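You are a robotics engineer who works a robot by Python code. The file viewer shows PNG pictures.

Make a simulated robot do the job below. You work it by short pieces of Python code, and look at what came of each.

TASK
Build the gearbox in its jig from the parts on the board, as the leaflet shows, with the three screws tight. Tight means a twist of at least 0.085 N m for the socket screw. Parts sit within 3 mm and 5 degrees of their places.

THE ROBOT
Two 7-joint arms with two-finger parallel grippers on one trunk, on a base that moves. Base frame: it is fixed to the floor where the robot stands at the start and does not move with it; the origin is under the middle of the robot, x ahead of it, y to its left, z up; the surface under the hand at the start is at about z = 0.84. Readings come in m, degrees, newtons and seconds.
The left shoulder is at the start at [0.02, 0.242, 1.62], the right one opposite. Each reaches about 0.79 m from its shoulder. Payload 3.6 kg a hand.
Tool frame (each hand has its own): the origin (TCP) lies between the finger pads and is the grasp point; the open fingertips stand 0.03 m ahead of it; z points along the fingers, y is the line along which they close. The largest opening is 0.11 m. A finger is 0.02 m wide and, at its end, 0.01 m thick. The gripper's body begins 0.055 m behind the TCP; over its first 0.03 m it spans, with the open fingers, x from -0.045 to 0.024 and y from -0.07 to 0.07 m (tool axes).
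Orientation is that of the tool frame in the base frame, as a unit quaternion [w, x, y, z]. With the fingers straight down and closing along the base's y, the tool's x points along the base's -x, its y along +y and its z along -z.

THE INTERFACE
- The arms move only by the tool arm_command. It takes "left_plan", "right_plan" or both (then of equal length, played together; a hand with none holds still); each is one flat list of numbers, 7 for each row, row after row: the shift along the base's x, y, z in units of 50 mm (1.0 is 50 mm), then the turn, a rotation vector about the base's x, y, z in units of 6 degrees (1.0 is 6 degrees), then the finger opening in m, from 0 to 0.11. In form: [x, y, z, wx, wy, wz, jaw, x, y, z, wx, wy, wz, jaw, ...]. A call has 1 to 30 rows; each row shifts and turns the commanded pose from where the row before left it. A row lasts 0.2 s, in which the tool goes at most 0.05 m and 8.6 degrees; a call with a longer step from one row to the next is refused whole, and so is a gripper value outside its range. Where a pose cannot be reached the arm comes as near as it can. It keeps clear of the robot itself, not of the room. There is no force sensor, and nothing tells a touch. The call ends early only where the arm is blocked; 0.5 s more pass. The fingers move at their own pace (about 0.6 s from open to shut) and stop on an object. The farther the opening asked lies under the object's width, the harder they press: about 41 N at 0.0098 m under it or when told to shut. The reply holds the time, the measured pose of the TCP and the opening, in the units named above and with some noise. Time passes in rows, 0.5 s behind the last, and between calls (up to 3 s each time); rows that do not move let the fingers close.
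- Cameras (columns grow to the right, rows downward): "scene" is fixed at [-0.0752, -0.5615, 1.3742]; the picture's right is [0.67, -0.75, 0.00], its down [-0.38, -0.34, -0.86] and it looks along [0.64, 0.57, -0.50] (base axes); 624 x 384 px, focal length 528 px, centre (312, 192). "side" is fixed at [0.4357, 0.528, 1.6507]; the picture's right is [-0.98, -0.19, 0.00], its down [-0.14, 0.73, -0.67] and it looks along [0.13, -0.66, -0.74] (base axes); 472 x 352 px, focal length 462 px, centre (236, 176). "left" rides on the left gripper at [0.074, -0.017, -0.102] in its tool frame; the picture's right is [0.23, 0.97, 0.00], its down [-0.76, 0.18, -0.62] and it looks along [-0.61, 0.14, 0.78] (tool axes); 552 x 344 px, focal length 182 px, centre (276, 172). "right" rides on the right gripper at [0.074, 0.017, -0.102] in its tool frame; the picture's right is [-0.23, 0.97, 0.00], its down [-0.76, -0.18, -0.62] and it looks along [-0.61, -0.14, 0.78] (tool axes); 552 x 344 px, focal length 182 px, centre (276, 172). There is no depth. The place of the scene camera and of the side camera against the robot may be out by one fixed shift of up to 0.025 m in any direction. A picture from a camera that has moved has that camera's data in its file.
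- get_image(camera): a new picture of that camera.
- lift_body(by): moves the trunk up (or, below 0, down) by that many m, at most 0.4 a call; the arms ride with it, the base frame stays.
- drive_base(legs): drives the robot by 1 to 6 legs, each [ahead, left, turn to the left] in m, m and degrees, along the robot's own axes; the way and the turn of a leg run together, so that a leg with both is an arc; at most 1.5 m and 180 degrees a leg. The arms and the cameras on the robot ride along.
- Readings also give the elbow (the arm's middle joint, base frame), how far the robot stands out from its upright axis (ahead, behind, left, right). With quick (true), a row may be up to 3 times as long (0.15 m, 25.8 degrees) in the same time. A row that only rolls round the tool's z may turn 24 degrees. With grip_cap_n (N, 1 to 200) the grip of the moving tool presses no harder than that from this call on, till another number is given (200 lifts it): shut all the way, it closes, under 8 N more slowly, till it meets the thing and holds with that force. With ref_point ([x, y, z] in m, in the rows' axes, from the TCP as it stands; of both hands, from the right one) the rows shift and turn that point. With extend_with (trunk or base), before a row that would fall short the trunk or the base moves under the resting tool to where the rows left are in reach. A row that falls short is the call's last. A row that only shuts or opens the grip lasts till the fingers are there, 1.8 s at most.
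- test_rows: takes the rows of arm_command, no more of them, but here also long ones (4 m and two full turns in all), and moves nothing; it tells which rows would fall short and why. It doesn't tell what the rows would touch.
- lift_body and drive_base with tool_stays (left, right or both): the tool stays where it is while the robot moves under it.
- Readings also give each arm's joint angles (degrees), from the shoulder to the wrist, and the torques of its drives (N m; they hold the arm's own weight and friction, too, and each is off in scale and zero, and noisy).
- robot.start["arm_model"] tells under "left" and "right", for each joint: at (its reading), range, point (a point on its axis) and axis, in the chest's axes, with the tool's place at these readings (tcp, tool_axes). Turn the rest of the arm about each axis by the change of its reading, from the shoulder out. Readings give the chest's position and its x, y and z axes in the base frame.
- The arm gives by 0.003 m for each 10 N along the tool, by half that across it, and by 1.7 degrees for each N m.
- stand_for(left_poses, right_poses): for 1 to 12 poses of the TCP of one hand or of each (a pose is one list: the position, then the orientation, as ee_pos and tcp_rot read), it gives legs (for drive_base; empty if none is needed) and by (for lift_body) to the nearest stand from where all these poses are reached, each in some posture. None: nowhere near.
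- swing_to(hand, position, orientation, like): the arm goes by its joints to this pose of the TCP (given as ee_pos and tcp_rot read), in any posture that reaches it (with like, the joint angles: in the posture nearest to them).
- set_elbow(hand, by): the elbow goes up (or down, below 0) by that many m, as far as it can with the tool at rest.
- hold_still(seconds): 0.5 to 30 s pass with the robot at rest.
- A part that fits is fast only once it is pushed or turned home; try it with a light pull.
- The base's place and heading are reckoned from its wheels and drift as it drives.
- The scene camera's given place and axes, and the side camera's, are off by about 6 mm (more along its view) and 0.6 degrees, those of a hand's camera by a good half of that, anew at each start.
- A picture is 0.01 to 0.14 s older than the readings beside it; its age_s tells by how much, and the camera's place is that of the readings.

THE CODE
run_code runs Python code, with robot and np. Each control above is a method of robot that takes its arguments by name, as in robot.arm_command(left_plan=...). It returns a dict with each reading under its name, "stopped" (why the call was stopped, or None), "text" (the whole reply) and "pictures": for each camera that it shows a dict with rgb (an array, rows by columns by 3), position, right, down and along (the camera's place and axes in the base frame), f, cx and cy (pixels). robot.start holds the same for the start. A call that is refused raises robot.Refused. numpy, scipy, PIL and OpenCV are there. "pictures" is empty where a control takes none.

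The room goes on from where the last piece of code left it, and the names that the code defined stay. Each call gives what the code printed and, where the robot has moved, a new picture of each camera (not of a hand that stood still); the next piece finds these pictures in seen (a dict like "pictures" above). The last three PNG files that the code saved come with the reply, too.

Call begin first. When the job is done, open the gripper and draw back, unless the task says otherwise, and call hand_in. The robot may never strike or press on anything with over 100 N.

Request:
begin()

```text
The code runs in /workdir/runs/start0.
time: 0.0
left_ee_pos: [0.3937, 0.1203, 1.1591]
left_tcp_rot: [-0.001, 0.0, 1.0, 0.0]
left_grip_width: 0.1097
left_joint angles: [21.9, 11.8, -38.9, 86.7, 63.2, -119.5, 77.9]
left_joint torques: [12.24, -2.36, 2.46, 5.43, 0.31, 0.13, -0.09]
left_elbow: [0.157, 0.2869, 1.3423]
right_ee_pos: [0.3605, -0.1988, 1.1812]
right_tcp_rot: [-0.001, -0.001, 1.0, 0.0]
right_grip_width: 0.1098
right_joint angles: [5.3, -3.8, -4.6, 101.8, 48.3, -137.0, 55.7]
right_joint torques: [8.02, -1.42, -0.33, 6.1, -0.03, 0.0, -0.01]
right_elbow: [0.0775, -0.2206, 1.3126]
trunk travel left (down, up): [-0.734, 0.03]
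robot x, y, heading: [0.0026, 0.0051, -0.1]
stands out: [0.445, 0.289, 0.36, 0.299]
chest position: [0.0025, -0.0003, 1.6195]
chest axes: [[1.0, 0.0, -0.0005], [0.0, 1.0, 0.0], [0.0005, 0.0, 1.0]]
at 0 s; pictures: scene, right, left, side
```

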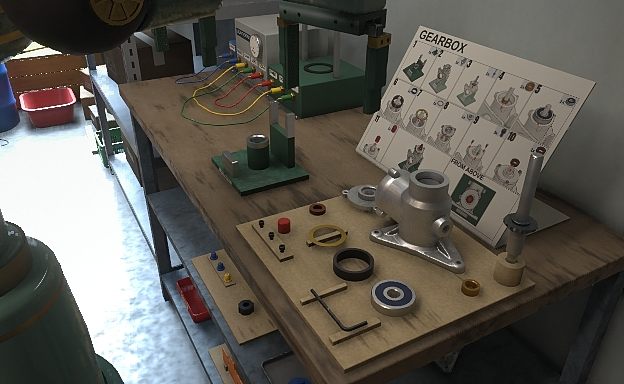

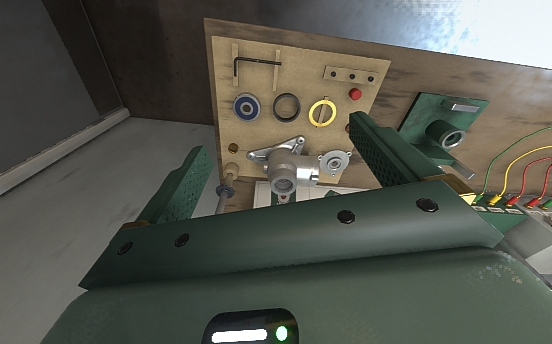

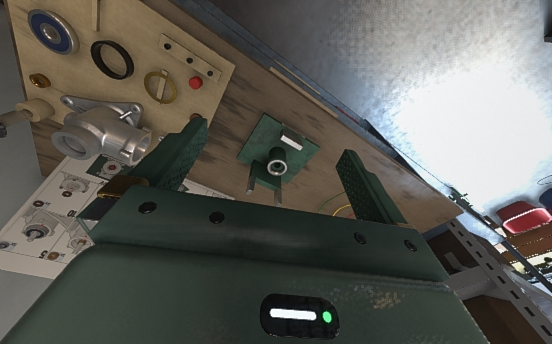

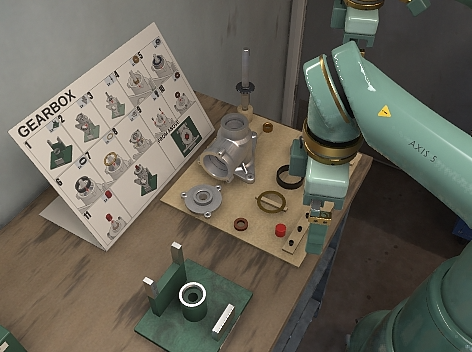

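```python
from PIL import Image
import cv2, os
print(os.getcwd())
print(robot.start.keys())
for k,v in robot.start.items():
    if k not in('pictures','text'): print(k,v)
def up(img,box=None,s=3,name='z.png'):
    a=img['rgb'] if isinstance(img,dict) else img
    if box: a=a[box[1]:box[3],box[0]:box[2]]
    b=cv2.resize(np.ascontiguousarray(a),None,fx=s,fy=s,interpolation=cv2.INTER_CUBIC)
    Image.fromarray(b).save(name)
P=robot.start['pictures']
for k in P: print(k,{a:b for a,b in P[k].items() if a!='rgb'})
up(P['scene'],(340,10,610,260),5,'a.png')
up(P['side'],(0,10,230,260),5,'b.png')
up(P['scene'],(200,90,560,380),4,'c.png')
```

```text
/workdir/runs/start0
dict_keys(['stopped', 'text', 'time', 'left_ee_pos', 'left_tcp_rot', 'left_grip_width', 'left_joint angles', 'left_joint torques', 'left_elbow', 'right_ee_pos', 'right_tcp_rot', 'right_grip_width', 'right_joint angles', 'right_joint torques', 'right_elbow', 'trunk travel left (down, up)', 'robot x, y, heading', 'stands out', 'chest position', 'chest axes', 'pictures', 'arm_model'])
stopped None
time 0.0
left_ee_pos [0.3937, 0.1203, 1.1591]
left_tcp_rot [-0.001, 0.0, 1.0, 0.0]
left_grip_width 0.1097
left_joint angles [21.9, 11.8, -38.9, 86.7, 63.2, -119.5, 77.9]
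left_joint torques [12.24, -2.36, 2.46, 5.43, 0.31, 0.13, -0.09]
left_elbow [0.157, 0.2869, 1.3423]
right_ee_pos [0.3605, -0.1988, 1.1812]
right_tcp_rot [-0.001, -0.001, 1.0, 0.0]
right_grip_width 0.1098
right_joint angles [5.3, -3.8, -4.6, 101.8, 48.3, -137.0, 55.7]
right_joint torques [8.02, -1.42, -0.33, 6.1, -0.03, 0.0, -0.01]
right_elbow [0.0775, -0.2206, 1.3126]
trunk travel left (down, up) [-0.734, 0.03]
robot x, y, heading [0.0026, 0.0051, -0.1]
stands out [0.445, 0.289, 0.36, 0.299]
chest position [0.0025, -0.0003, 1.6195]
chest axes [[1.0, 0.0, -0.0005], [0.0, 1.0, 0.0], [0.0005, 0.0, 1.0]]
arm_model {'left': {'at': [21.88, 11.77, -38.89, 86.67, 63.17, -119.46, 77.93], 'range': [[-66.0, 170.0], [-23.0, 147.0], [-147.0, 147.0], [2.0, 144.0], [-164.0, 164.0], [-164.0, 164.0], [-172.0, 172.0]], 'point': [[0.0195, 0.1737, 0.0003], [0.0195, 0.2417, 0.0003], [0.0537, 0.2608, -0.0848], [0.1559, 0.2874, -0.2782], [0.238, 0.239, -0.294], [0.3927, 0.1211, -0.2708], [0.3927, 0.1211, -0.3258]], 'axis': [[0.0, -1.0, 0.0], [0.9279, 0.0, 0.3729], [-0.365, -0.204, 0.9084], [-0.5234, -0.762, -0.3815], [-0.7898, 0.6018, -0.1184], [-0.8467, -0.1818, 0.5001], [0.0, -0.0004, 1.0]], 'slides': [False, False, False, False, False, False, False], 'tcp': [0.3927, 0.1212, -0.4608], 'tool_axes': [[-1.0, -0.0006, 0.0], [-0.0006, 1.0, 0.0004], [0.0, 0.0004, -1.0]]}, 'right': {'at': [5.3, -3.75, -4.58, 101.81, 48.33, -137.04, 55.68], 'range': [[-66.0, 170.0], [-23.0, 147.0], [-147.0, 147.0], [2.0, 144.0], [-164.0, 164.0], [-164.0, 164.0], [-172.0, 172.0]], 'point': [[0.0195, -0.1737, 0.0003], [0.0195, -0.2417, 0.0003], [0.0282, -0.2356, -0.0927], [0.0773, -0.219, -0.3069], [0.1736, -0.2107, -0.3071], [0.3601, -0.198, -0.2486], [0.3601, -0.198, -0.3036]], 'axis': [[0.0, -1.0, 0.0], [-0.9957, 0.0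, -0.0927], [0.0925, 0.0655, -0.9936], [0.0855, -0.9947, -0.0576], [0.9521, 0.0646, 0.299], [0.7154, -0.4883, -0.4998], [0.0004, -0.0002, -1.0]], 'slides': [False, False, False, False, False, False, False], 'tcp': [0.3602, -0.1981, -0.4386], 'tool_axes': [[-1.0, 0.0, -0.0004], [0.0, 1.0, -0.0002], [0.0004, -0.0002, -1.0]]}}
scene {'position': array([-0.0752, -0.5615,  1.3742]), 'right': array([ 0.6654, -0.7465,  0.    ]), 'down': array([-0.3765, -0.3357, -0.8635]), 'along': array([ 0.6446,  0.5745, -0.5044]), 'f': 527.5, 'cx': 312.0, 'cy': 192.0, 'age_s': 0.03}
right {'position': array([ 0.2872, -0.1799,  1.284 ]), 'right': array([0.2281, 0.9737, 0.0012]), 'down': array([ 0.7619, -0.1792,  0.6224]), 'along': array([ 0.6062, -0.1409, -0.7827]), 'f': 181.7, 'cx': 276.0, 'cy': 172.0, 'age_s': 0.026}
left {'position': array([0.3197, 0.1043, 1.2621]), 'right': array([-2.263e-01,  9.741e-01,  7.000e-04]), 'down': array([0.7618, 0.1765, 0.6234]), 'along': array([ 0.607 ,  0.1416, -0.782 ]), 'f': 181.7, 'cx': 276.0, 'cy': 172.0, 'age_s': 0.051}
side {'position': array([0.4357, 0.528 , 1.6507]), 'right': array([-0.9824, -0.1868,  0.    ]), 'down': array([-0.1381,  0.7265, -0.6732]), 'along': array([ 0.1257, -0.6613, -0.7395]), 'f': 461.8, 'cx': 236.0, 'cy': 176.0, 'age_s': 0.027}
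at 0 s; pictures: a.png, b.png, c.png
```

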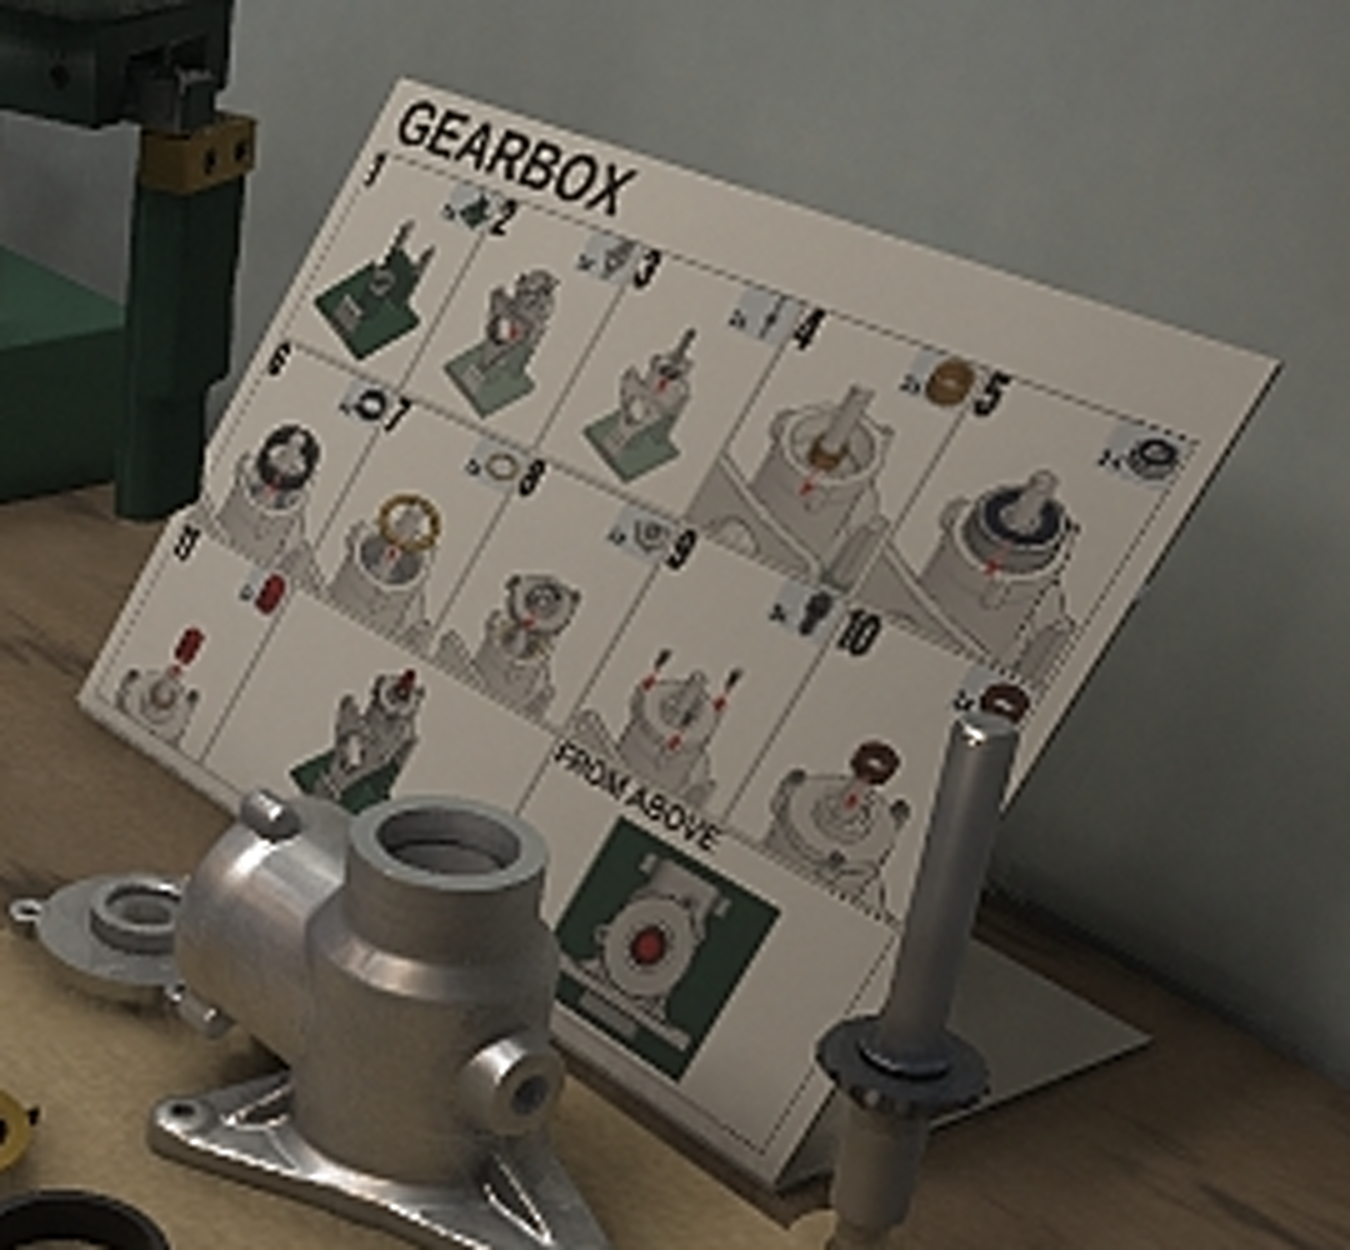

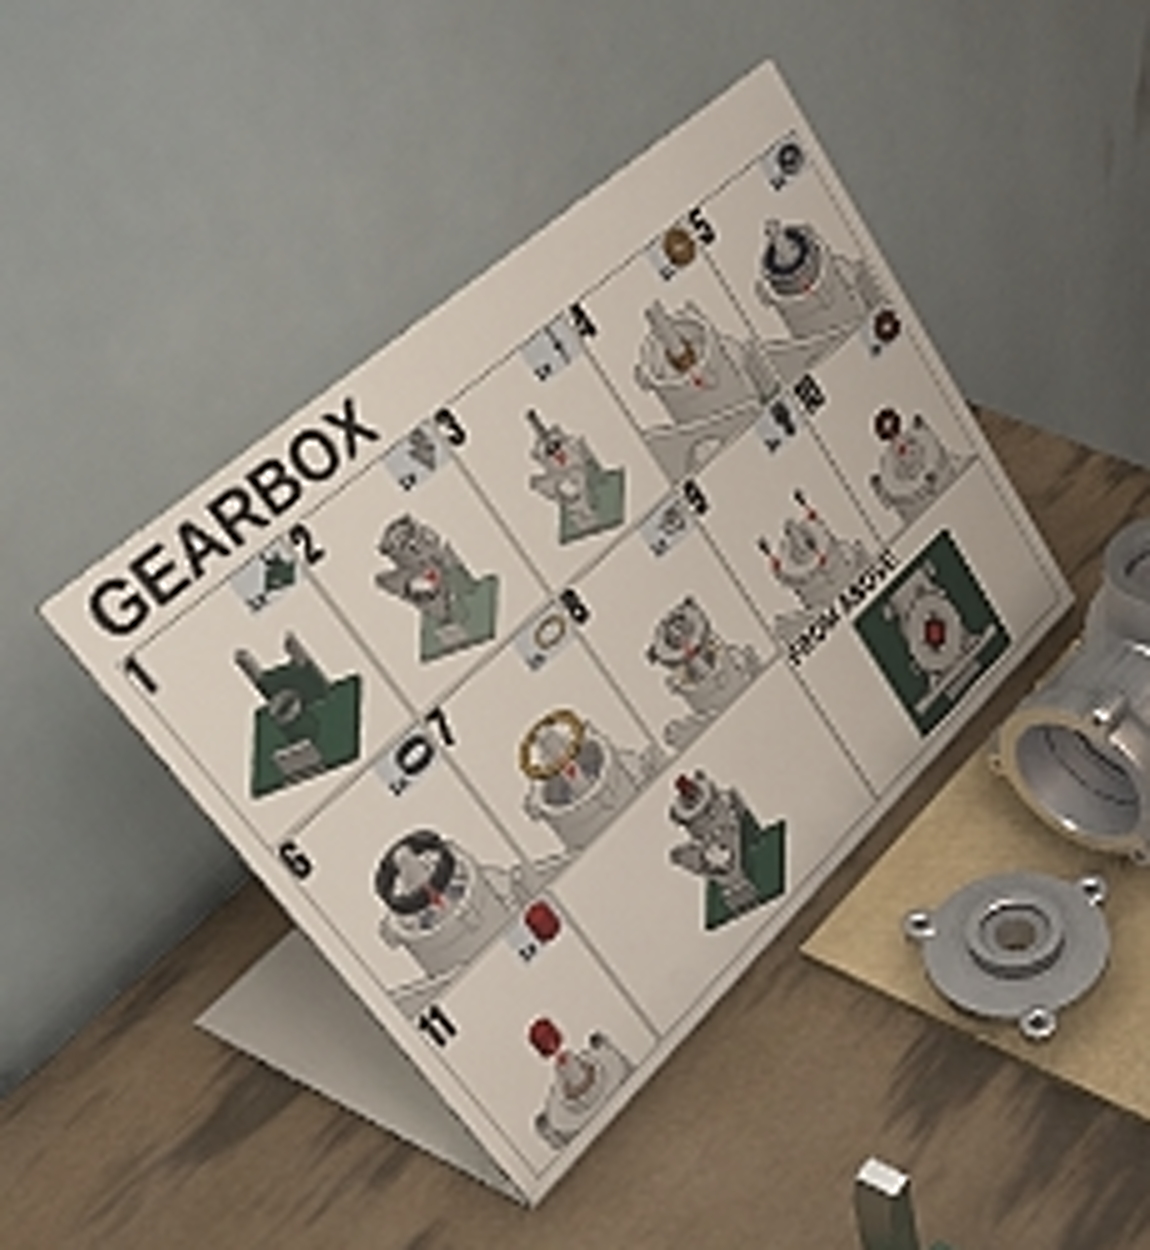

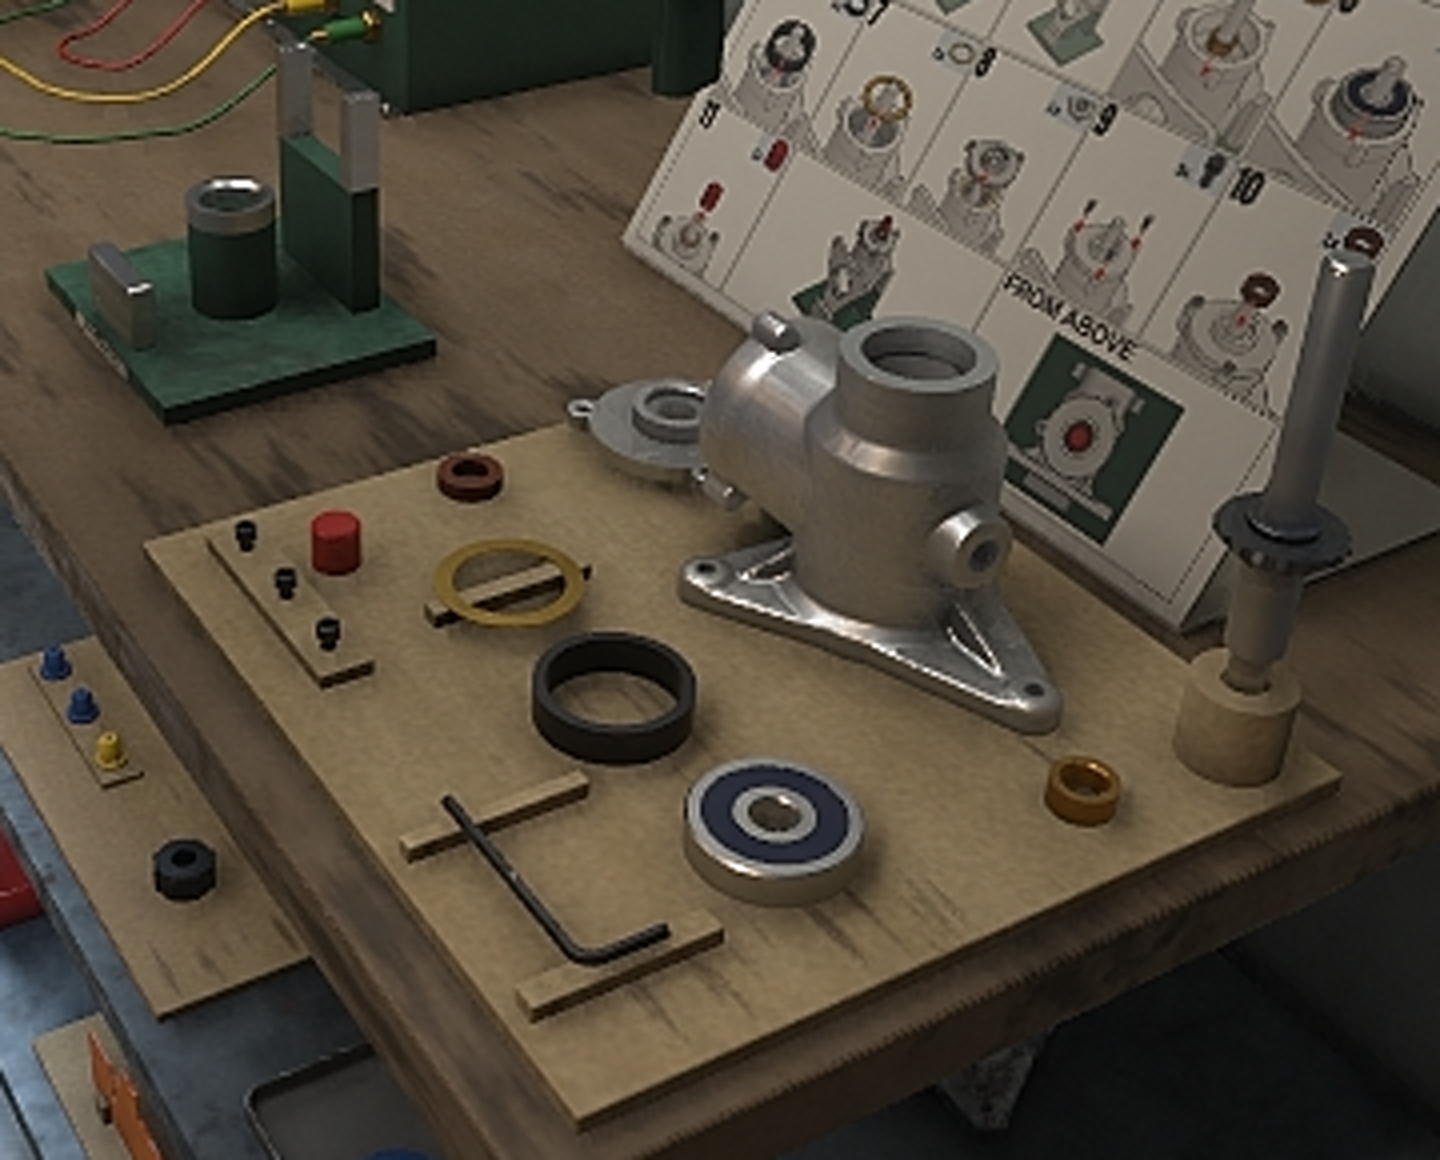

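```python
lib = r'''
import numpy as np, cv2, pickle, time
from PIL import Image
from scipy.spatial.transform import Rotation as Rot
from scipy.optimize import least_squares
np.set_printoptions(precision=4,suppress=True,linewidth=160)
def q2R(q): return Rot.from_quat([q[1],q[2],q[3],q[0]]).as_matrix()
def R2q(R):
    q=Rot.from_matrix(R).as_quat(); return [float(q[3]),float(q[0]),float(q[1]),float(q[2])]
def rv(v,deg=True): return Rot.from_rotvec(np.radians(v) if deg else v).as_matrix()
def Rz(a): return rv([0,0,a])
def Ry(a): return rv([0,a,0])
def Rx(a): return rv([a,0,0])
RD=np.array([[-1.,0,0],[0,1,0],[0,0,-1]])
def down(yaw=0): return Rz(yaw)@RD
def unit(v): v=np.array(v,float); return v/np.linalg.norm(v)
def camR(c): return np.array([c['right'],c['down'],c['along']]).T
def proj(c,X):
    X=np.array(X,float); d=(X-c['position'])@camR(c)
    return np.stack([c['cx']+c['f']*d[...,0]/d[...,2],c['cy']+c['f']*d[...,1]/d[...,2]],-1)
def ray(c,uv):
    return unit(camR(c)@np.array([(uv[0]-c['cx'])/c['f'],(uv[1]-c['cy'])/c['f'],1]))
def onz(c,uv,z):
    d=ray(c,uv); return c['position']+d*(z-c['position'][2])/d[2]
def tri(obs):
    A=np.zeros((3,3));b=np.zeros(3)
    for c,uv in obs:
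        d=ray(c,uv);M=np.eye(3)-np.outer(d,d);A+=M;b+=M@c['position']
    X=np.linalg.solve(A,b)
    return X,[np.round(proj(c,X)-np.array(uv),1) for c,uv in obs]
def up(img,box=None,s=3,name='z.png',gamma=1.0,grid=0):
    a=img['rgb'] if isinstance(img,dict) else img
    if box is None: box=(0,0,a.shape[1],a.shape[0])
    box=[int(round(x)) for x in box]
    box=[max(box[0],0),max(box[1],0),min(box[2],a.shape[1]),min(box[3],a.shape[0])]
    a=a[box[1]:box[3],box[0]:box[2]].astype(np.float32)
    b=cv2.resize(np.ascontiguousarray(a),None,fx=s,fy=s,interpolation=cv2.INTER_CUBIC)
    b=(255*(np.clip(b,0,255)/255)**gamma).astype(np.uint8)
    if grid:
        for x in range(-(-box[0]//grid)*grid,box[2],grid):
            X=int((x-box[0])*s); cv2.line(b,(X,0),(X,8),(0,255,255),1); cv2.putText(b,str(x),(X+2,20),0,0.4,(0,255,255),1)
        for y in range(-(-box[1]//grid)*grid,box[3],grid):
            Y=int((y-box[1])*s); cv2.line(b,(0,Y),(8,Y),(0,255,255),1); cv2.putText(b,str(y),(10,Y+4),0,0.4,(0,255,255),1)
    if name: Image.fromarray(b).save(name)
    return b
'''
open('lib.py','w').write(lib); exec(lib)
S,D,L,R_=P['scene'],P['side'],P['left'],P['right']
print('jig top',tri([(S,(257.5,138.5)),(D,(192.5,293.5)),(L,(277,168)),(R_,(453,139))]))
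print('housing top',tri([(S,(430,178)),(D,(233,123)),(R_,(284,185))]))
print('cap',tri([(S,(284,221)),(D,(281,228)),(L,(196,82)),(R_,(356,93))]))
print('bearing',tri([(S,(393.5,293)),(L,(50,31)),(R_,(246,107))]))
print('shaft top',tri([(S,(536.5,155)),(D,(246,50))]))
print('leaf TL',tri([(S,(420,26)),(D,(8,131))]))
print('leaf TR',tri([(S,(596,82)),(D,(154,22))]))
print('leaf BL',tri([(S,(356,150)),(D,(107,251))]))
print('leaf BR',tri([(S,(495,248)),(D,(215,130))]))
print('board',tri([(S,(236,226)),(D,(299,267)),(L,(235,64)),(R_,(391,61))]))
up(D,(120,30,340,352),4,'a.png')
up(R_,(190,10,500,230),4,'b.png')
up(L,(0,0,340,280),4,'c.png')
```

```text
jig top (array([0.5743, 0.1645, 0.9252]), [array([0. , 3.6]), array([3.8, 1.8]), array([-0.7,  1.7]), array([2. , 3.4])])
housing top (array([ 0.5792, -0.2247,  0.9773]), [array([1. , 3.2]), array([2.8, 1.4]), array([1.7, 4. ])])
cap (array([ 0.4413, -0.034 ,  0.8792]), [array([-1.9,  4.3]), array([3.7, 2. ]), array([-3.5,  2.4]), array([2.4, 4.1])])
bearing (array([ 0.4121, -0.2716,  0.8785]), [array([-3.6,  5.3]), array([-6.4, -0. ]), array([2.6, 2. ])])
shaft top (array([ 0.5825, -0.3696,  1.0706]), [array([ 1.4, -1.3]), array([0.4, 1. ])])
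leaf TL (array([0.9269, 0.0244, 1.1172]), [array([ 0.8, -1. ]), array([0.7, 1.4])])
leaf TR (array([ 0.7916, -0.3684,  1.1171]), [array([ 1.5, -1.6]), array([0.5, 1.4])])
leaf BL (array([0.7855, 0.0726, 0.8619]), [array([ 0.5, -0.4]), array([0.4, 0.6])])
leaf BR (array([ 0.6496, -0.3207,  0.8604]), [array([ 1.6, -1.2]), array([0.7, 1.1])])
board (array([0.3967, 0.0371, 0.8619]), [array([-1.3,  3.1]), array([3.5, 0.9]), array([-2.1,  2.8]), array([2. , 2.7])])
at 0 s; pictures: a.png, b.png, c.png
```

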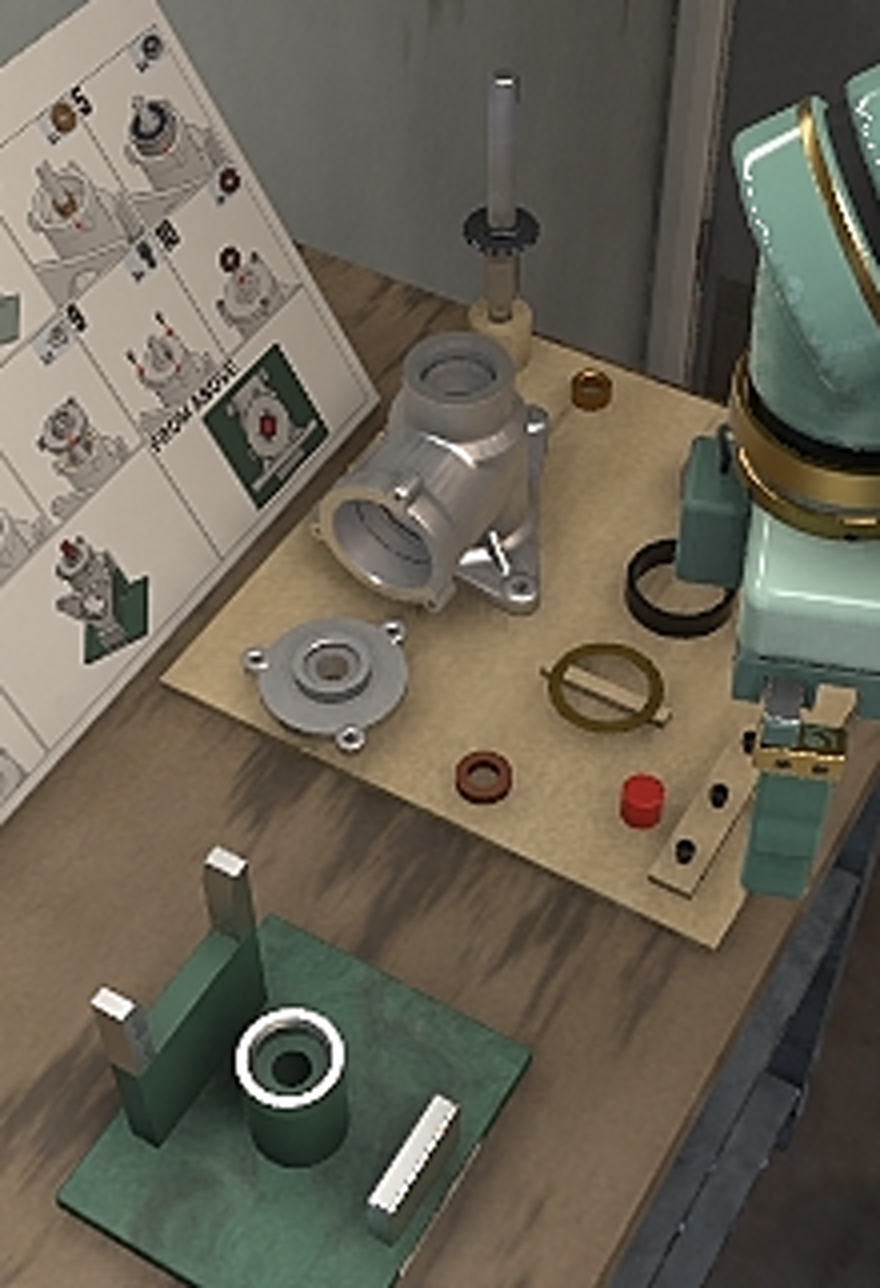

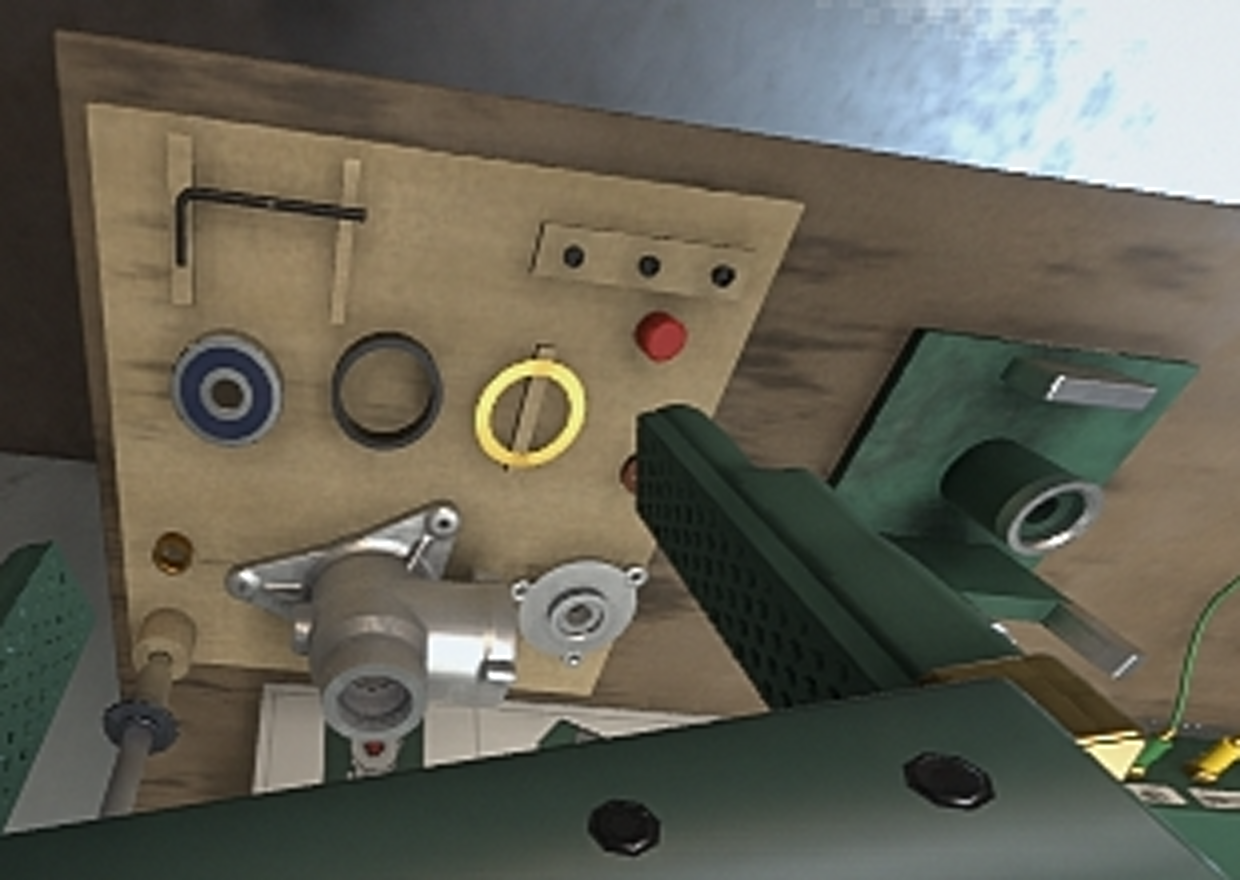

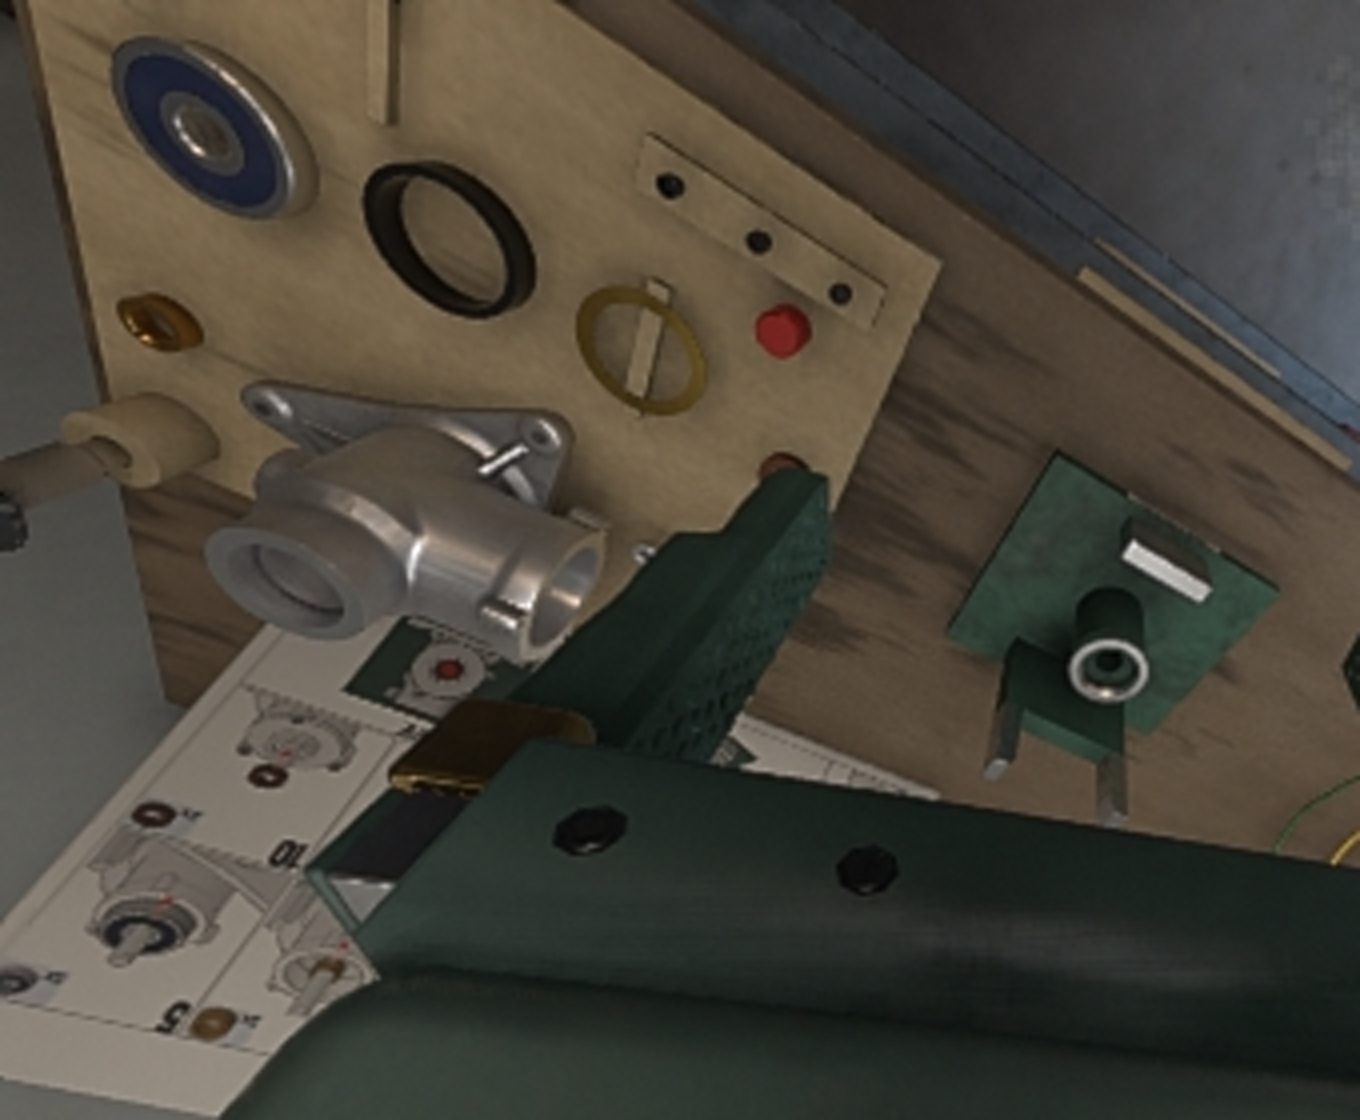

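```python
def pose(p,R): return [float(x) for x in p]+R2q(R)
r=robot.stand_for(right_poses=[pose([0.41,-0.27,0.86],down(0)),pose([0.58,-0.37,1.0],down(0)),pose([0.58,-0.37,1.12],down(0)),pose([0.574,0.165,1.0],down(0)),pose([0.574,0.165,1.2],down(0))])
print(r['text'])
r=robot.stand_for(left_poses=[pose([0.41,-0.27,0.86],down(0)),pose([0.574,0.165,1.0],down(0)),pose([0.574,0.165,1.2],down(0))])
print(r['text'])
r=robot.stand_for(left_poses=[pose([0.574,0.165,1.0],down(0)),pose([0.574,0.165,1.2],down(0))],right_poses=[pose([0.41,-0.27,0.86],down(0)),pose([0.58,-0.37,1.0],down(0))])
print(r['text'])
print([m for m in dir(robot) if not m.startswith('_')])
r=robot.get_image(camera='left'); print(r.keys(), r['text'])
```

```text
legs: [[0.15, 0.15, 0.0]]
by: -0.4
legs: [[0.0, 0.0, -30.0]]
by: -0.5
legs: [[0.075, 0.0, 0.0]]
by: -0.4
['Refused', 'start']
dict_keys(['stopped', 'text', 'taken', 'pictures']) taken
at 0 s; pictures: scene, side
```

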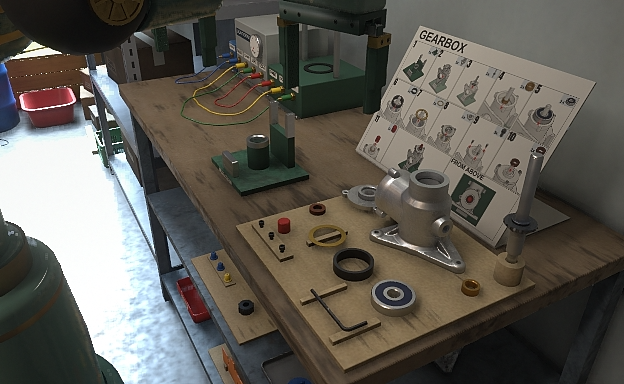

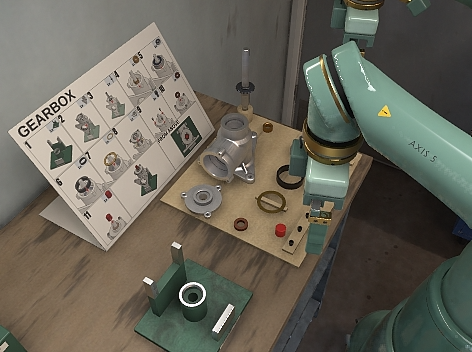

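```python
lib2 = r'''
AM=robot.start['arm_model']
ST={}
LOG=[]
def upd(r):
    for k,v in r.items():
        if k not in('pictures','text'): ST[k]=v
    return r
def meas(h): return np.array(ST[h+'_ee_pos']),q2R(ST[h+'_tcp_rot'])
def fk_chest(h,q,allp=False):
    m=AM[h]; R=np.eye(3); t=np.zeros(3); pts=[];axs=[]
    for i in range(7):
        a=unit(m['axis'][i]); p=np.array(m['point'][i])
        pts.append(R@p+t); axs.append(R@a)
        Ri=rv(a*(q[i]-m['at'][i]))
        t=t+R@(p-Ri@p); R=R@Ri
    P=R@np.array(m['tcp'])+t; RR=R@np.array(m['tool_axes']).T
    return (P,RR,np.array(pts),np.array(axs)) if allp else (P,RR)
def chest(): return np.array(ST['chest position']),np.array(ST['chest axes']).T
def fk(h,q,ch=None,allp=False):
    c,C=ch or chest(); o=fk_chest(h,q,True)
    if allp: return c+C@o[0],C@o[1],o[2]@C.T+c
    return c+C@o[0],C@o[1]
def ik(h,p,R,q0=None,ch=None,marg=4,it=100):
    c,C=ch or chest(); pc=C.T@(np.array(p)-c); Rc=C.T@R
    q=np.array(q0 if q0 is not None else ST[h+'_joint angles'],float)
    rg=np.array(AM[h]['range']); lo=rg[:,0]+marg; hi=rg[:,1]-marg
    for k in range(it):
        P,RR,pts,axs=fk_chest(h,q,True)
        e=np.r_[pc-P,0.2*Rot.from_matrix(Rc@RR.T).as_rotvec()]
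        if np.linalg.norm(e)<2e-4: break
        J=np.vstack([np.cross(axs,P-pts).T,0.2*axs.T])
        w=np.ones(7)
        for _ in range(3):
            Jw=J*w; dq=np.degrees(w*(Jw.T@np.linalg.solve(Jw@Jw.T+1e-4*np.eye(6),e)))
            bad=((q<=lo)&(dq<0))|((q>=hi)&(dq>0))
            if not bad.any(): break
            w[bad]=0
        dq*=min(1,15/max(np.abs(dq).max(),1e-9))
        q=np.clip(q+dq,lo,hi)
    return q,np.linalg.norm(e)
CMD={}
JAW={'left':0.11,'right':0.11}
def sync(h=None):
    for x in ([h] if h else ['left','right']): CMD[x]=meas(x)
def mkrows(p0,R0,p1,R1,jaw,v=0.02,w=5.0,n=None,ease=False):
    dp=np.array(p1)-p0; dr=Rot.from_matrix(R1@R0.T).as_rotvec(degrees=True)
    if n is None: n=max(1,int(np.ceil(max(np.linalg.norm(dp)/v,np.linalg.norm(dr)/w)-1e-9)))
    return [list(dp/n/0.05)+list(dr/n/6)+[jaw] for _ in range(n)]
def applyrow(p,R,row): return p+np.array(row[:3])*0.05, rv(np.array(row[3:6])*6)@R
def status(h):
    p,R=meas(h); e=(p-CMD[h][0])*1000; er=Rot.from_matrix(R@CMD[h][1].T).as_rotvec(degrees=True)
    print(h,'t',ST['time'],'p',p,'err mm',np.round(e,1),'deg',np.round(er,2),'w',ST[h+'_grip_width'],'q',ST[h+'_joint angles'])
def play(h,rows,quiet=False,**kw):
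    r=None
    for i in range(0,len(rows),30):
        ch=rows[i:i+30]
        r=upd(robot.arm_command(**{h+'_plan':[float(x) for row in ch for x in row]},**kw))
        for row in ch: CMD[h]=applyrow(*CMD[h],row)
        JAW[h]=ch[-1][6]
        LOG.append((h,CMD[h],dict(ST)))
        if r['stopped']:
            print('STOPPED',r['stopped']); print(r['text']); status(h); sync(h); raise RuntimeError('stopped: '+str(r['stopped']))
    if not quiet: status(h)
    return r
def pathrows(h,wps,jaw=None,v=0.02,w=5.0):
    p,R=CMD[h]; rows=[]; j=JAW[h] if jaw is None else jaw
    for wp in wps:
        p1=p if wp[0] is None else np.array(wp[0],float); R1=R if wp[1] is None else wp[1]
        rows+=mkrows(p,R,p1,R1,j,v,w); p,R=p1,R1
    return rows
def test(h,wps,**k):
    rows=pathrows(h,wps,v=k.get('v',0.045),w=k.get('w',8))
    if len(rows)>30: rows=pathrows(h,wps,v=0.2,w=40)
    r=robot.test_rows(**{h+'_plan':[float(x) for row in rows for x in row]}); print(r['text']); return r
def path(h,wps,jaw=None,v=0.02,w=5.0,quiet=False,**kw):
    return play(h,pathrows(h,wps,jaw,v,w),quiet,**kw)
def move(h,p=None,R=None,jaw=None,v=0.02,w=5.0,quiet=False,**kw): return path(h,[(p,R)],jaw,v,w,quiet,**kw)
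def rel(h,d,**k): return move(h,CMD[h][0]+np.array(d,float),**k)
def grip(h,j,n=1,quiet=False,**kw): return play(h,[[0,0,0,0,0,0,j]]*n,quiet,**kw)
'''
open('lib2.py','w').write(lib2); exec(lib2)
upd(robot.start); sync()
for h in ['left','right']: print(fk(h,ST[h+'_joint angles'])[0],meas(h)[0])
r=upd(robot.lift_body(by=-0.25,tool_stays='both')); print(r['text'])
```

```text
[0.3951 0.1211 1.1587] [0.3937 0.1203 1.1591]
[ 0.3625 -0.1979  1.1807] [ 0.3605 -0.1988  1.1812]
time: 0.7
left_ee_pos: [0.3935, 0.1203, 1.159]
left_tcp_rot: [-0.002, 0.0, 1.0, 0.0]
left_grip_width: 0.1097
left_joint angles: [21.9, 11.7, -38.6, 87.1, 63.7, -120.4, 78.4]
left_joint torques: [12.7, -3.46, 2.38, 5.1, 0.17, 0.2, -0.18]
left_elbow: [0.1578, 0.2867, 1.3416]
right_ee_pos: [0.3609, -0.1972, 1.1809]
right_tcp_rot: [-0.001, -0.001, 1.0, 0.0]
right_grip_width: 0.1098
right_joint angles: [5.4, -4.4, -4.2, 102.4, 48.5, -138.2, 56.0]
right_joint torques: [7.99, -0.73, -0.53, 5.7, -0.1, 0.08, -0.08]
right_elbow: [0.0779, -0.214, 1.3118]
right hand out of reach, approached as far as the arm can: row 1
trunk travel left (down, up): [-0.728, 0.035]
robot x, y, heading: [0.0026, 0.0051, -0.1]
stands out: [0.446, 0.289, 0.36, 0.299]
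chest position: [0.0004, 0.001, 1.6175]
chest axes: [[1.0, 0.0, -0.0006], [0.0, 1.0, -0.0001], [0.0006, 0.0001, 1.0]]
at 1 s; pictures: scene, side
```

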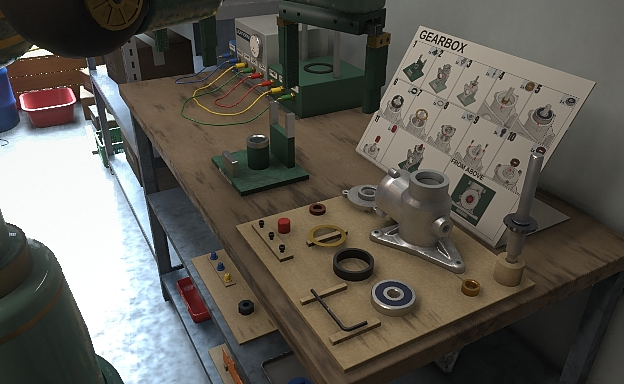

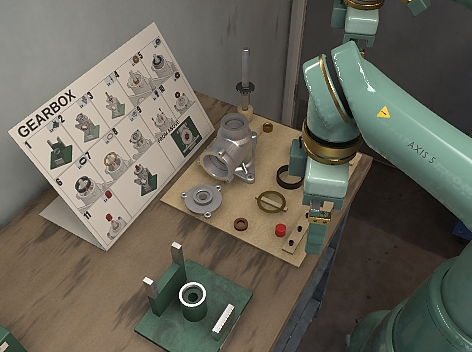

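```python
sync()
print('board',tri([(L,(235,64.5)),(R_,(391,61))]))
print('cap',tri([(L,(196,82)),(R_,(356,93))]))
print('jig',tri([(L,(277,167)),(R_,(453.5,139))]))
print('bearing',tri([(L,(50,31)),(R_,(246,108))]))
for uv in [(204,18),(370,42),(498,62),(215,125),(212.5,36),(391,61),(337,183)]: print(uv,onz(R_,uv,0.84))
for uv in [(160,0),(270,72),(340,122)]: print(uv,onz(L,uv,0.84))
r=robot.test_rows(right_plan=[0,0,1,0,0,0,0.11]); print(r['text'])
r=robot.test_rows(right_plan=[2,0,0,0,0,0,0.11,0,0,2,0,0,0,0.11]); print(r['text'])
r=robot.test_rows(left_plan=[0,0,1,0,0,0,0.11,0,0,1,0,0,0,0.11,0,0,1,0,0,0,0.11,0,0,1,0,0,0,0.11]); print(r['text'])
```

```text
board (array([0.3939, 0.0388, 0.8494]), [array([ 0. , -0.1]), array([0. , 0.1])])
cap (array([ 0.4393, -0.0331,  0.8614]), [array([ 0.1, -0.7]), array([0. , 0.6])])
jig (array([0.5708, 0.1655, 0.9178]), [array([ 0.1, -0.3]), array([0.1, 0.3])])
bearing (array([ 0.4149, -0.2814,  0.8573]), [array([0. , 0.1]), array([ 0. , -0.1])])
(204, 18) [ 0.2432 -0.3069  0.84  ]
(370, 42) [ 0.352  -0.0023  0.84  ]
(498, 62) [0.4496 0.2638 0.84  ]
(215, 125) [ 0.4436 -0.3781  0.84  ]
(212.5, 36) [ 0.2716 -0.3033  0.84  ]
(391, 61) [0.3961 0.0435 0.84  ]
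(337, 183) [ 0.7218 -0.0755  0.84  ]
(160, 0) [ 0.329  -0.0948  0.84  ]
(270, 72) [0.3929 0.1089 0.84  ]
(340, 122) [0.4604 0.2974 0.84  ]
every row is in reach
every row is in reach
every row is in reach
at 1 s; pictures: scene, side
```

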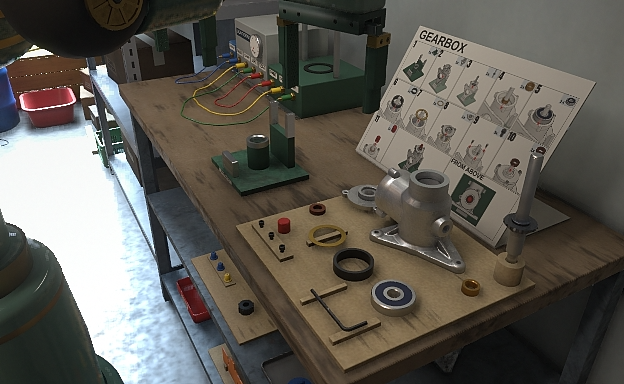

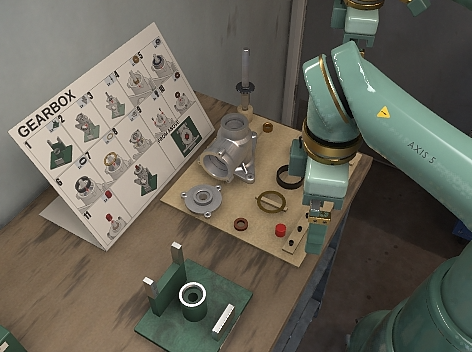

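```python
move('right',[0.42,-0.2,1.36],down(0),v=0.04)
move('left',[0.42,0.2,1.36],down(0),v=0.04)
r=upd(robot.lift_body(by=-0.2)); print(r['text']); sync()
```

```text
right t 3.5 p [ 0.4207 -0.2006  1.3613] err mm [ 0.7 -0.6  1.3] deg [0.   0.11 0.11] w 0.1098 q [62.1, 41.8, -65.4, 106.7, 115.6, -125.2, 102.8]
left t 5.2 p [0.4194 0.2001 1.3621] err mm [-0.6  0.1  2.1] deg [ 0.   -0.    0.11] w 0.1097 q [52.6, 37.0, -51.9, 106.8, 119.1, -141.1, 110.1]
time: 8.2
left_ee_pos: [0.4195, 0.2007, 1.1605]
left_tcp_rot: [0.002, -0.002, 1.0, 0.0]
left_grip_width: 0.1097
left_joint angles: [76.9, 45.2, -84.1, 108.2, 113.7, -108.3, 97.3]
left_joint torques: [15.05, -0.62, 6.66, 0.43, 0.17, 0.16, -0.16]
left_elbow: [0.2609, 0.4413, 1.3622]
right_ee_pos: [0.4199, -0.2007, 1.1618]
right_tcp_rot: [-0.001, -0.001, 1.0, 0.0]
right_grip_width: 0.1098
right_joint angles: [79.8, 45.4, -87.6, 108.0, 114.0, -105.4, 96.0]
right_joint torques: [12.85, 0.4, 7.56, 0.67, -0.08, 0.1, -0.04]
right_elbow: [0.2631, -0.4459, 1.3721]
trunk travel left (down, up): [-0.528, 0.235]
robot x, y, heading: [0.0026, 0.0051, -0.1]
stands out: [0.475, 0.289, 0.508, 0.508]
chest position: [0.0065, -0.0007, 1.4162]
chest axes: [[0.9998, 0.0, -0.0194], [0.0, 1.0, 0.0], [0.0194, 0.0, 0.9998]]
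at 8 s; pictures: scene, right, left, side
```

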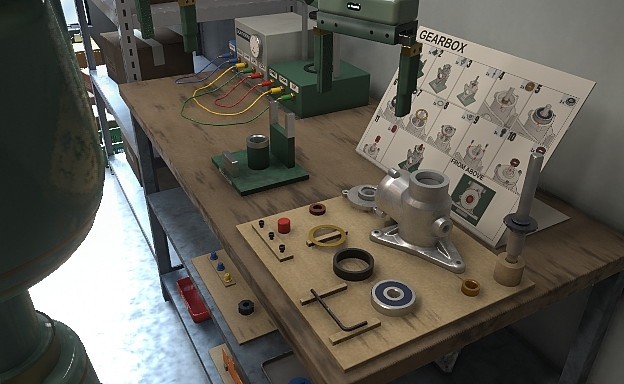

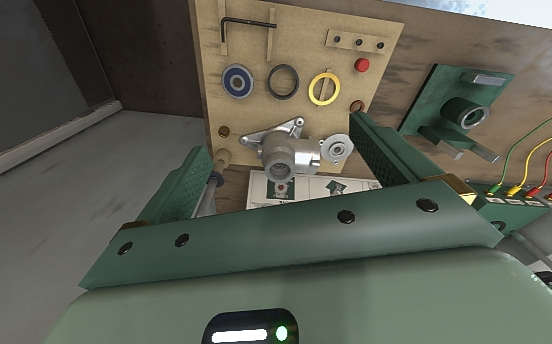

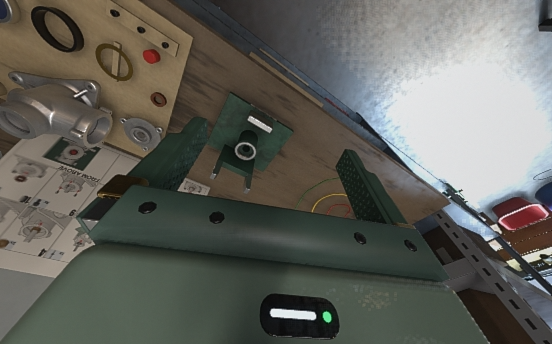

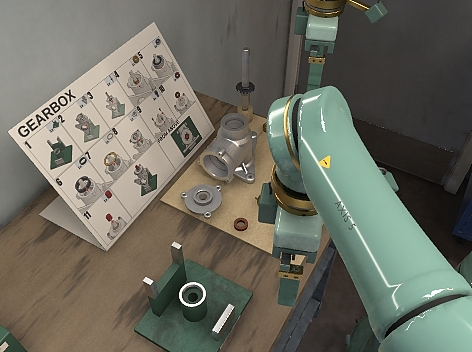

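```python
OBS=[]
r=upd(robot.drive_base(legs=[[0.09,0.27,0]])); print(r['text']); sync()
```

```text
time: 10.3
left_ee_pos: [0.5084, 0.4737, 1.1589]
left_tcp_rot: [0.002, -0.003, 1.0, 0.0]
left_grip_width: 0.1097
left_joint angles: [76.9, 45.3, -84.0, 108.2, 113.7, -108.2, 97.3]
left_joint torques: [15.51, -0.3, 6.53, 0.51, 0.17, 0.04, -0.07]
left_elbow: [0.3496, 0.719, 1.361]
right_ee_pos: [0.5096, 0.0731, 1.16]
right_tcp_rot: [-0.001, -0.002, 1.0, 0.001]
right_grip_width: 0.1098
right_joint angles: [79.7, 45.4, -87.6, 108.0, 113.9, -105.4, 96.0]
right_joint torques: [12.97, 1.2, 7.23, 1.46, -0.1, 0.11, -0.04]
right_elbow: [0.3563, -0.1665, 1.3706]
trunk travel left (down, up): [-0.53, 0.233]
robot x, y, heading: [0.0929, 0.2757, 0.3]
stands out: [0.474, 0.312, 0.507, 0.509]
chest position: [0.0966, 0.2729, 1.4167]
chest axes: [[0.9998, 0.0023, -0.0189], [-0.0023, 1.0, 0.0015], [0.0189, -0.0015, 0.9998]]
at 10 s; pictures: scene, right, left, side
```

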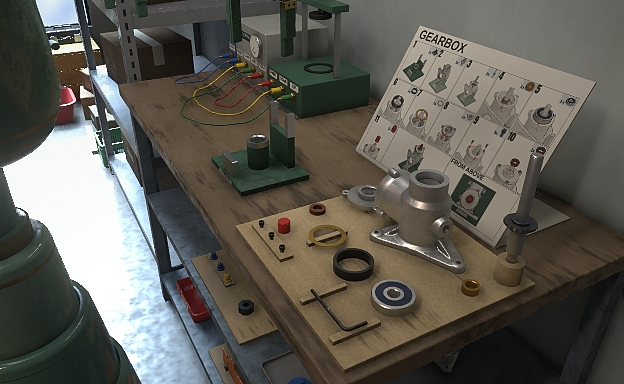

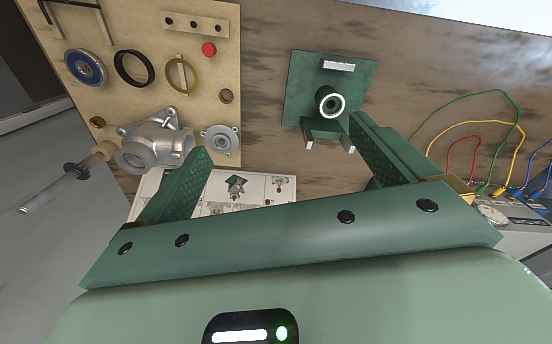

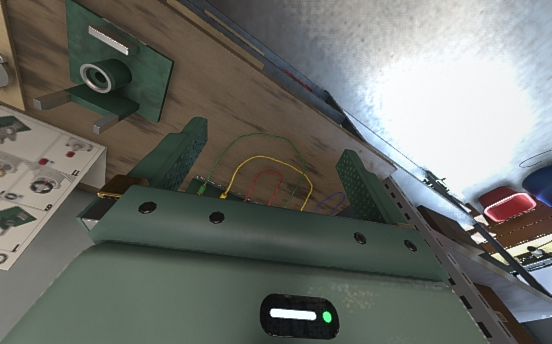

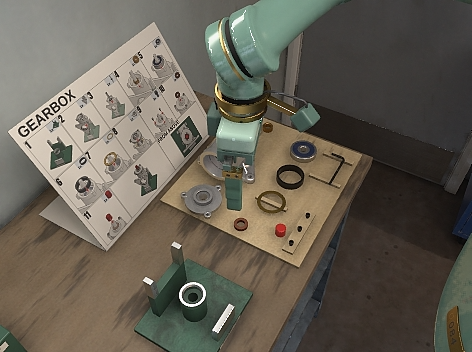

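```python
TA=-19.9
RT=Rz(TA)
def T(u,v,z): return RT@np.array([u,v,z])
def toT(p): return RT.T@np.array(p)
def tool(yaw=0,tilt=0,roll=0):
    # yaw relative to table; tilt: fingers lean toward heading; roll about the tool z
    return RT@Rz(yaw)@Ry(-tilt)@RD@Rz(roll)
def snap(h,tag='',n=1):
    ims=[];poss=[];Rs=[]
    for i in range(n):
        r=robot.get_image(camera=h); c=r['pictures'][h]; ims.append(c['rgb'].astype(np.float32)); poss.append(c['position']); Rs.append(camR(c))
    c=dict(c); c['rgb']=np.clip(np.mean(ims,0)+0.5,0,255).astype(np.uint8); c['position']=np.mean(poss,0)
    Rm=Rot.from_matrix(np.array(Rs)).mean().as_matrix(); c['right'],c['down'],c['along']=Rm.T
    c['cam']=h; c['tag']=tag; c['st']=dict(ST); c['cmd']=CMD.get(h); c['poss']=np.array(poss)
    OBS.append(c); return c
print(toT(CMD['right'][0]))
test('right',[(T(0.62,0.22,1.16),tool(0,30)),(T(0.75,0.22,1.07),tool(0,45))])
path('right',[(T(0.62,0.22,1.16),tool(0,30)),(T(0.74,0.22,1.07),tool(0,45))],v=0.03)
c=snap('right','leaf1',4); print(c['poss'])
up(c['rgb'][::-1,::-1],None,3,'a.png')
```

```text
[0.4543 0.2422 1.16  ]
every row is in reach
right t 13.4 p [ 0.7717 -0.045   1.0697] err mm [ 1.   0.  -0.3] deg [ 0.   -0.16 -0.04] w 0.1098 q [66.8, 27.2, -84.1, 49.9, 46.8, -52.8, 82.0]
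[[0.6622 0.0145 1.0908]
 [0.6622 0.0145 1.0908]
 [0.6622 0.0145 1.0908]
 [0.6622 0.0145 1.0908]]
at 13 s; pictures: scene, right, side, a.png
```

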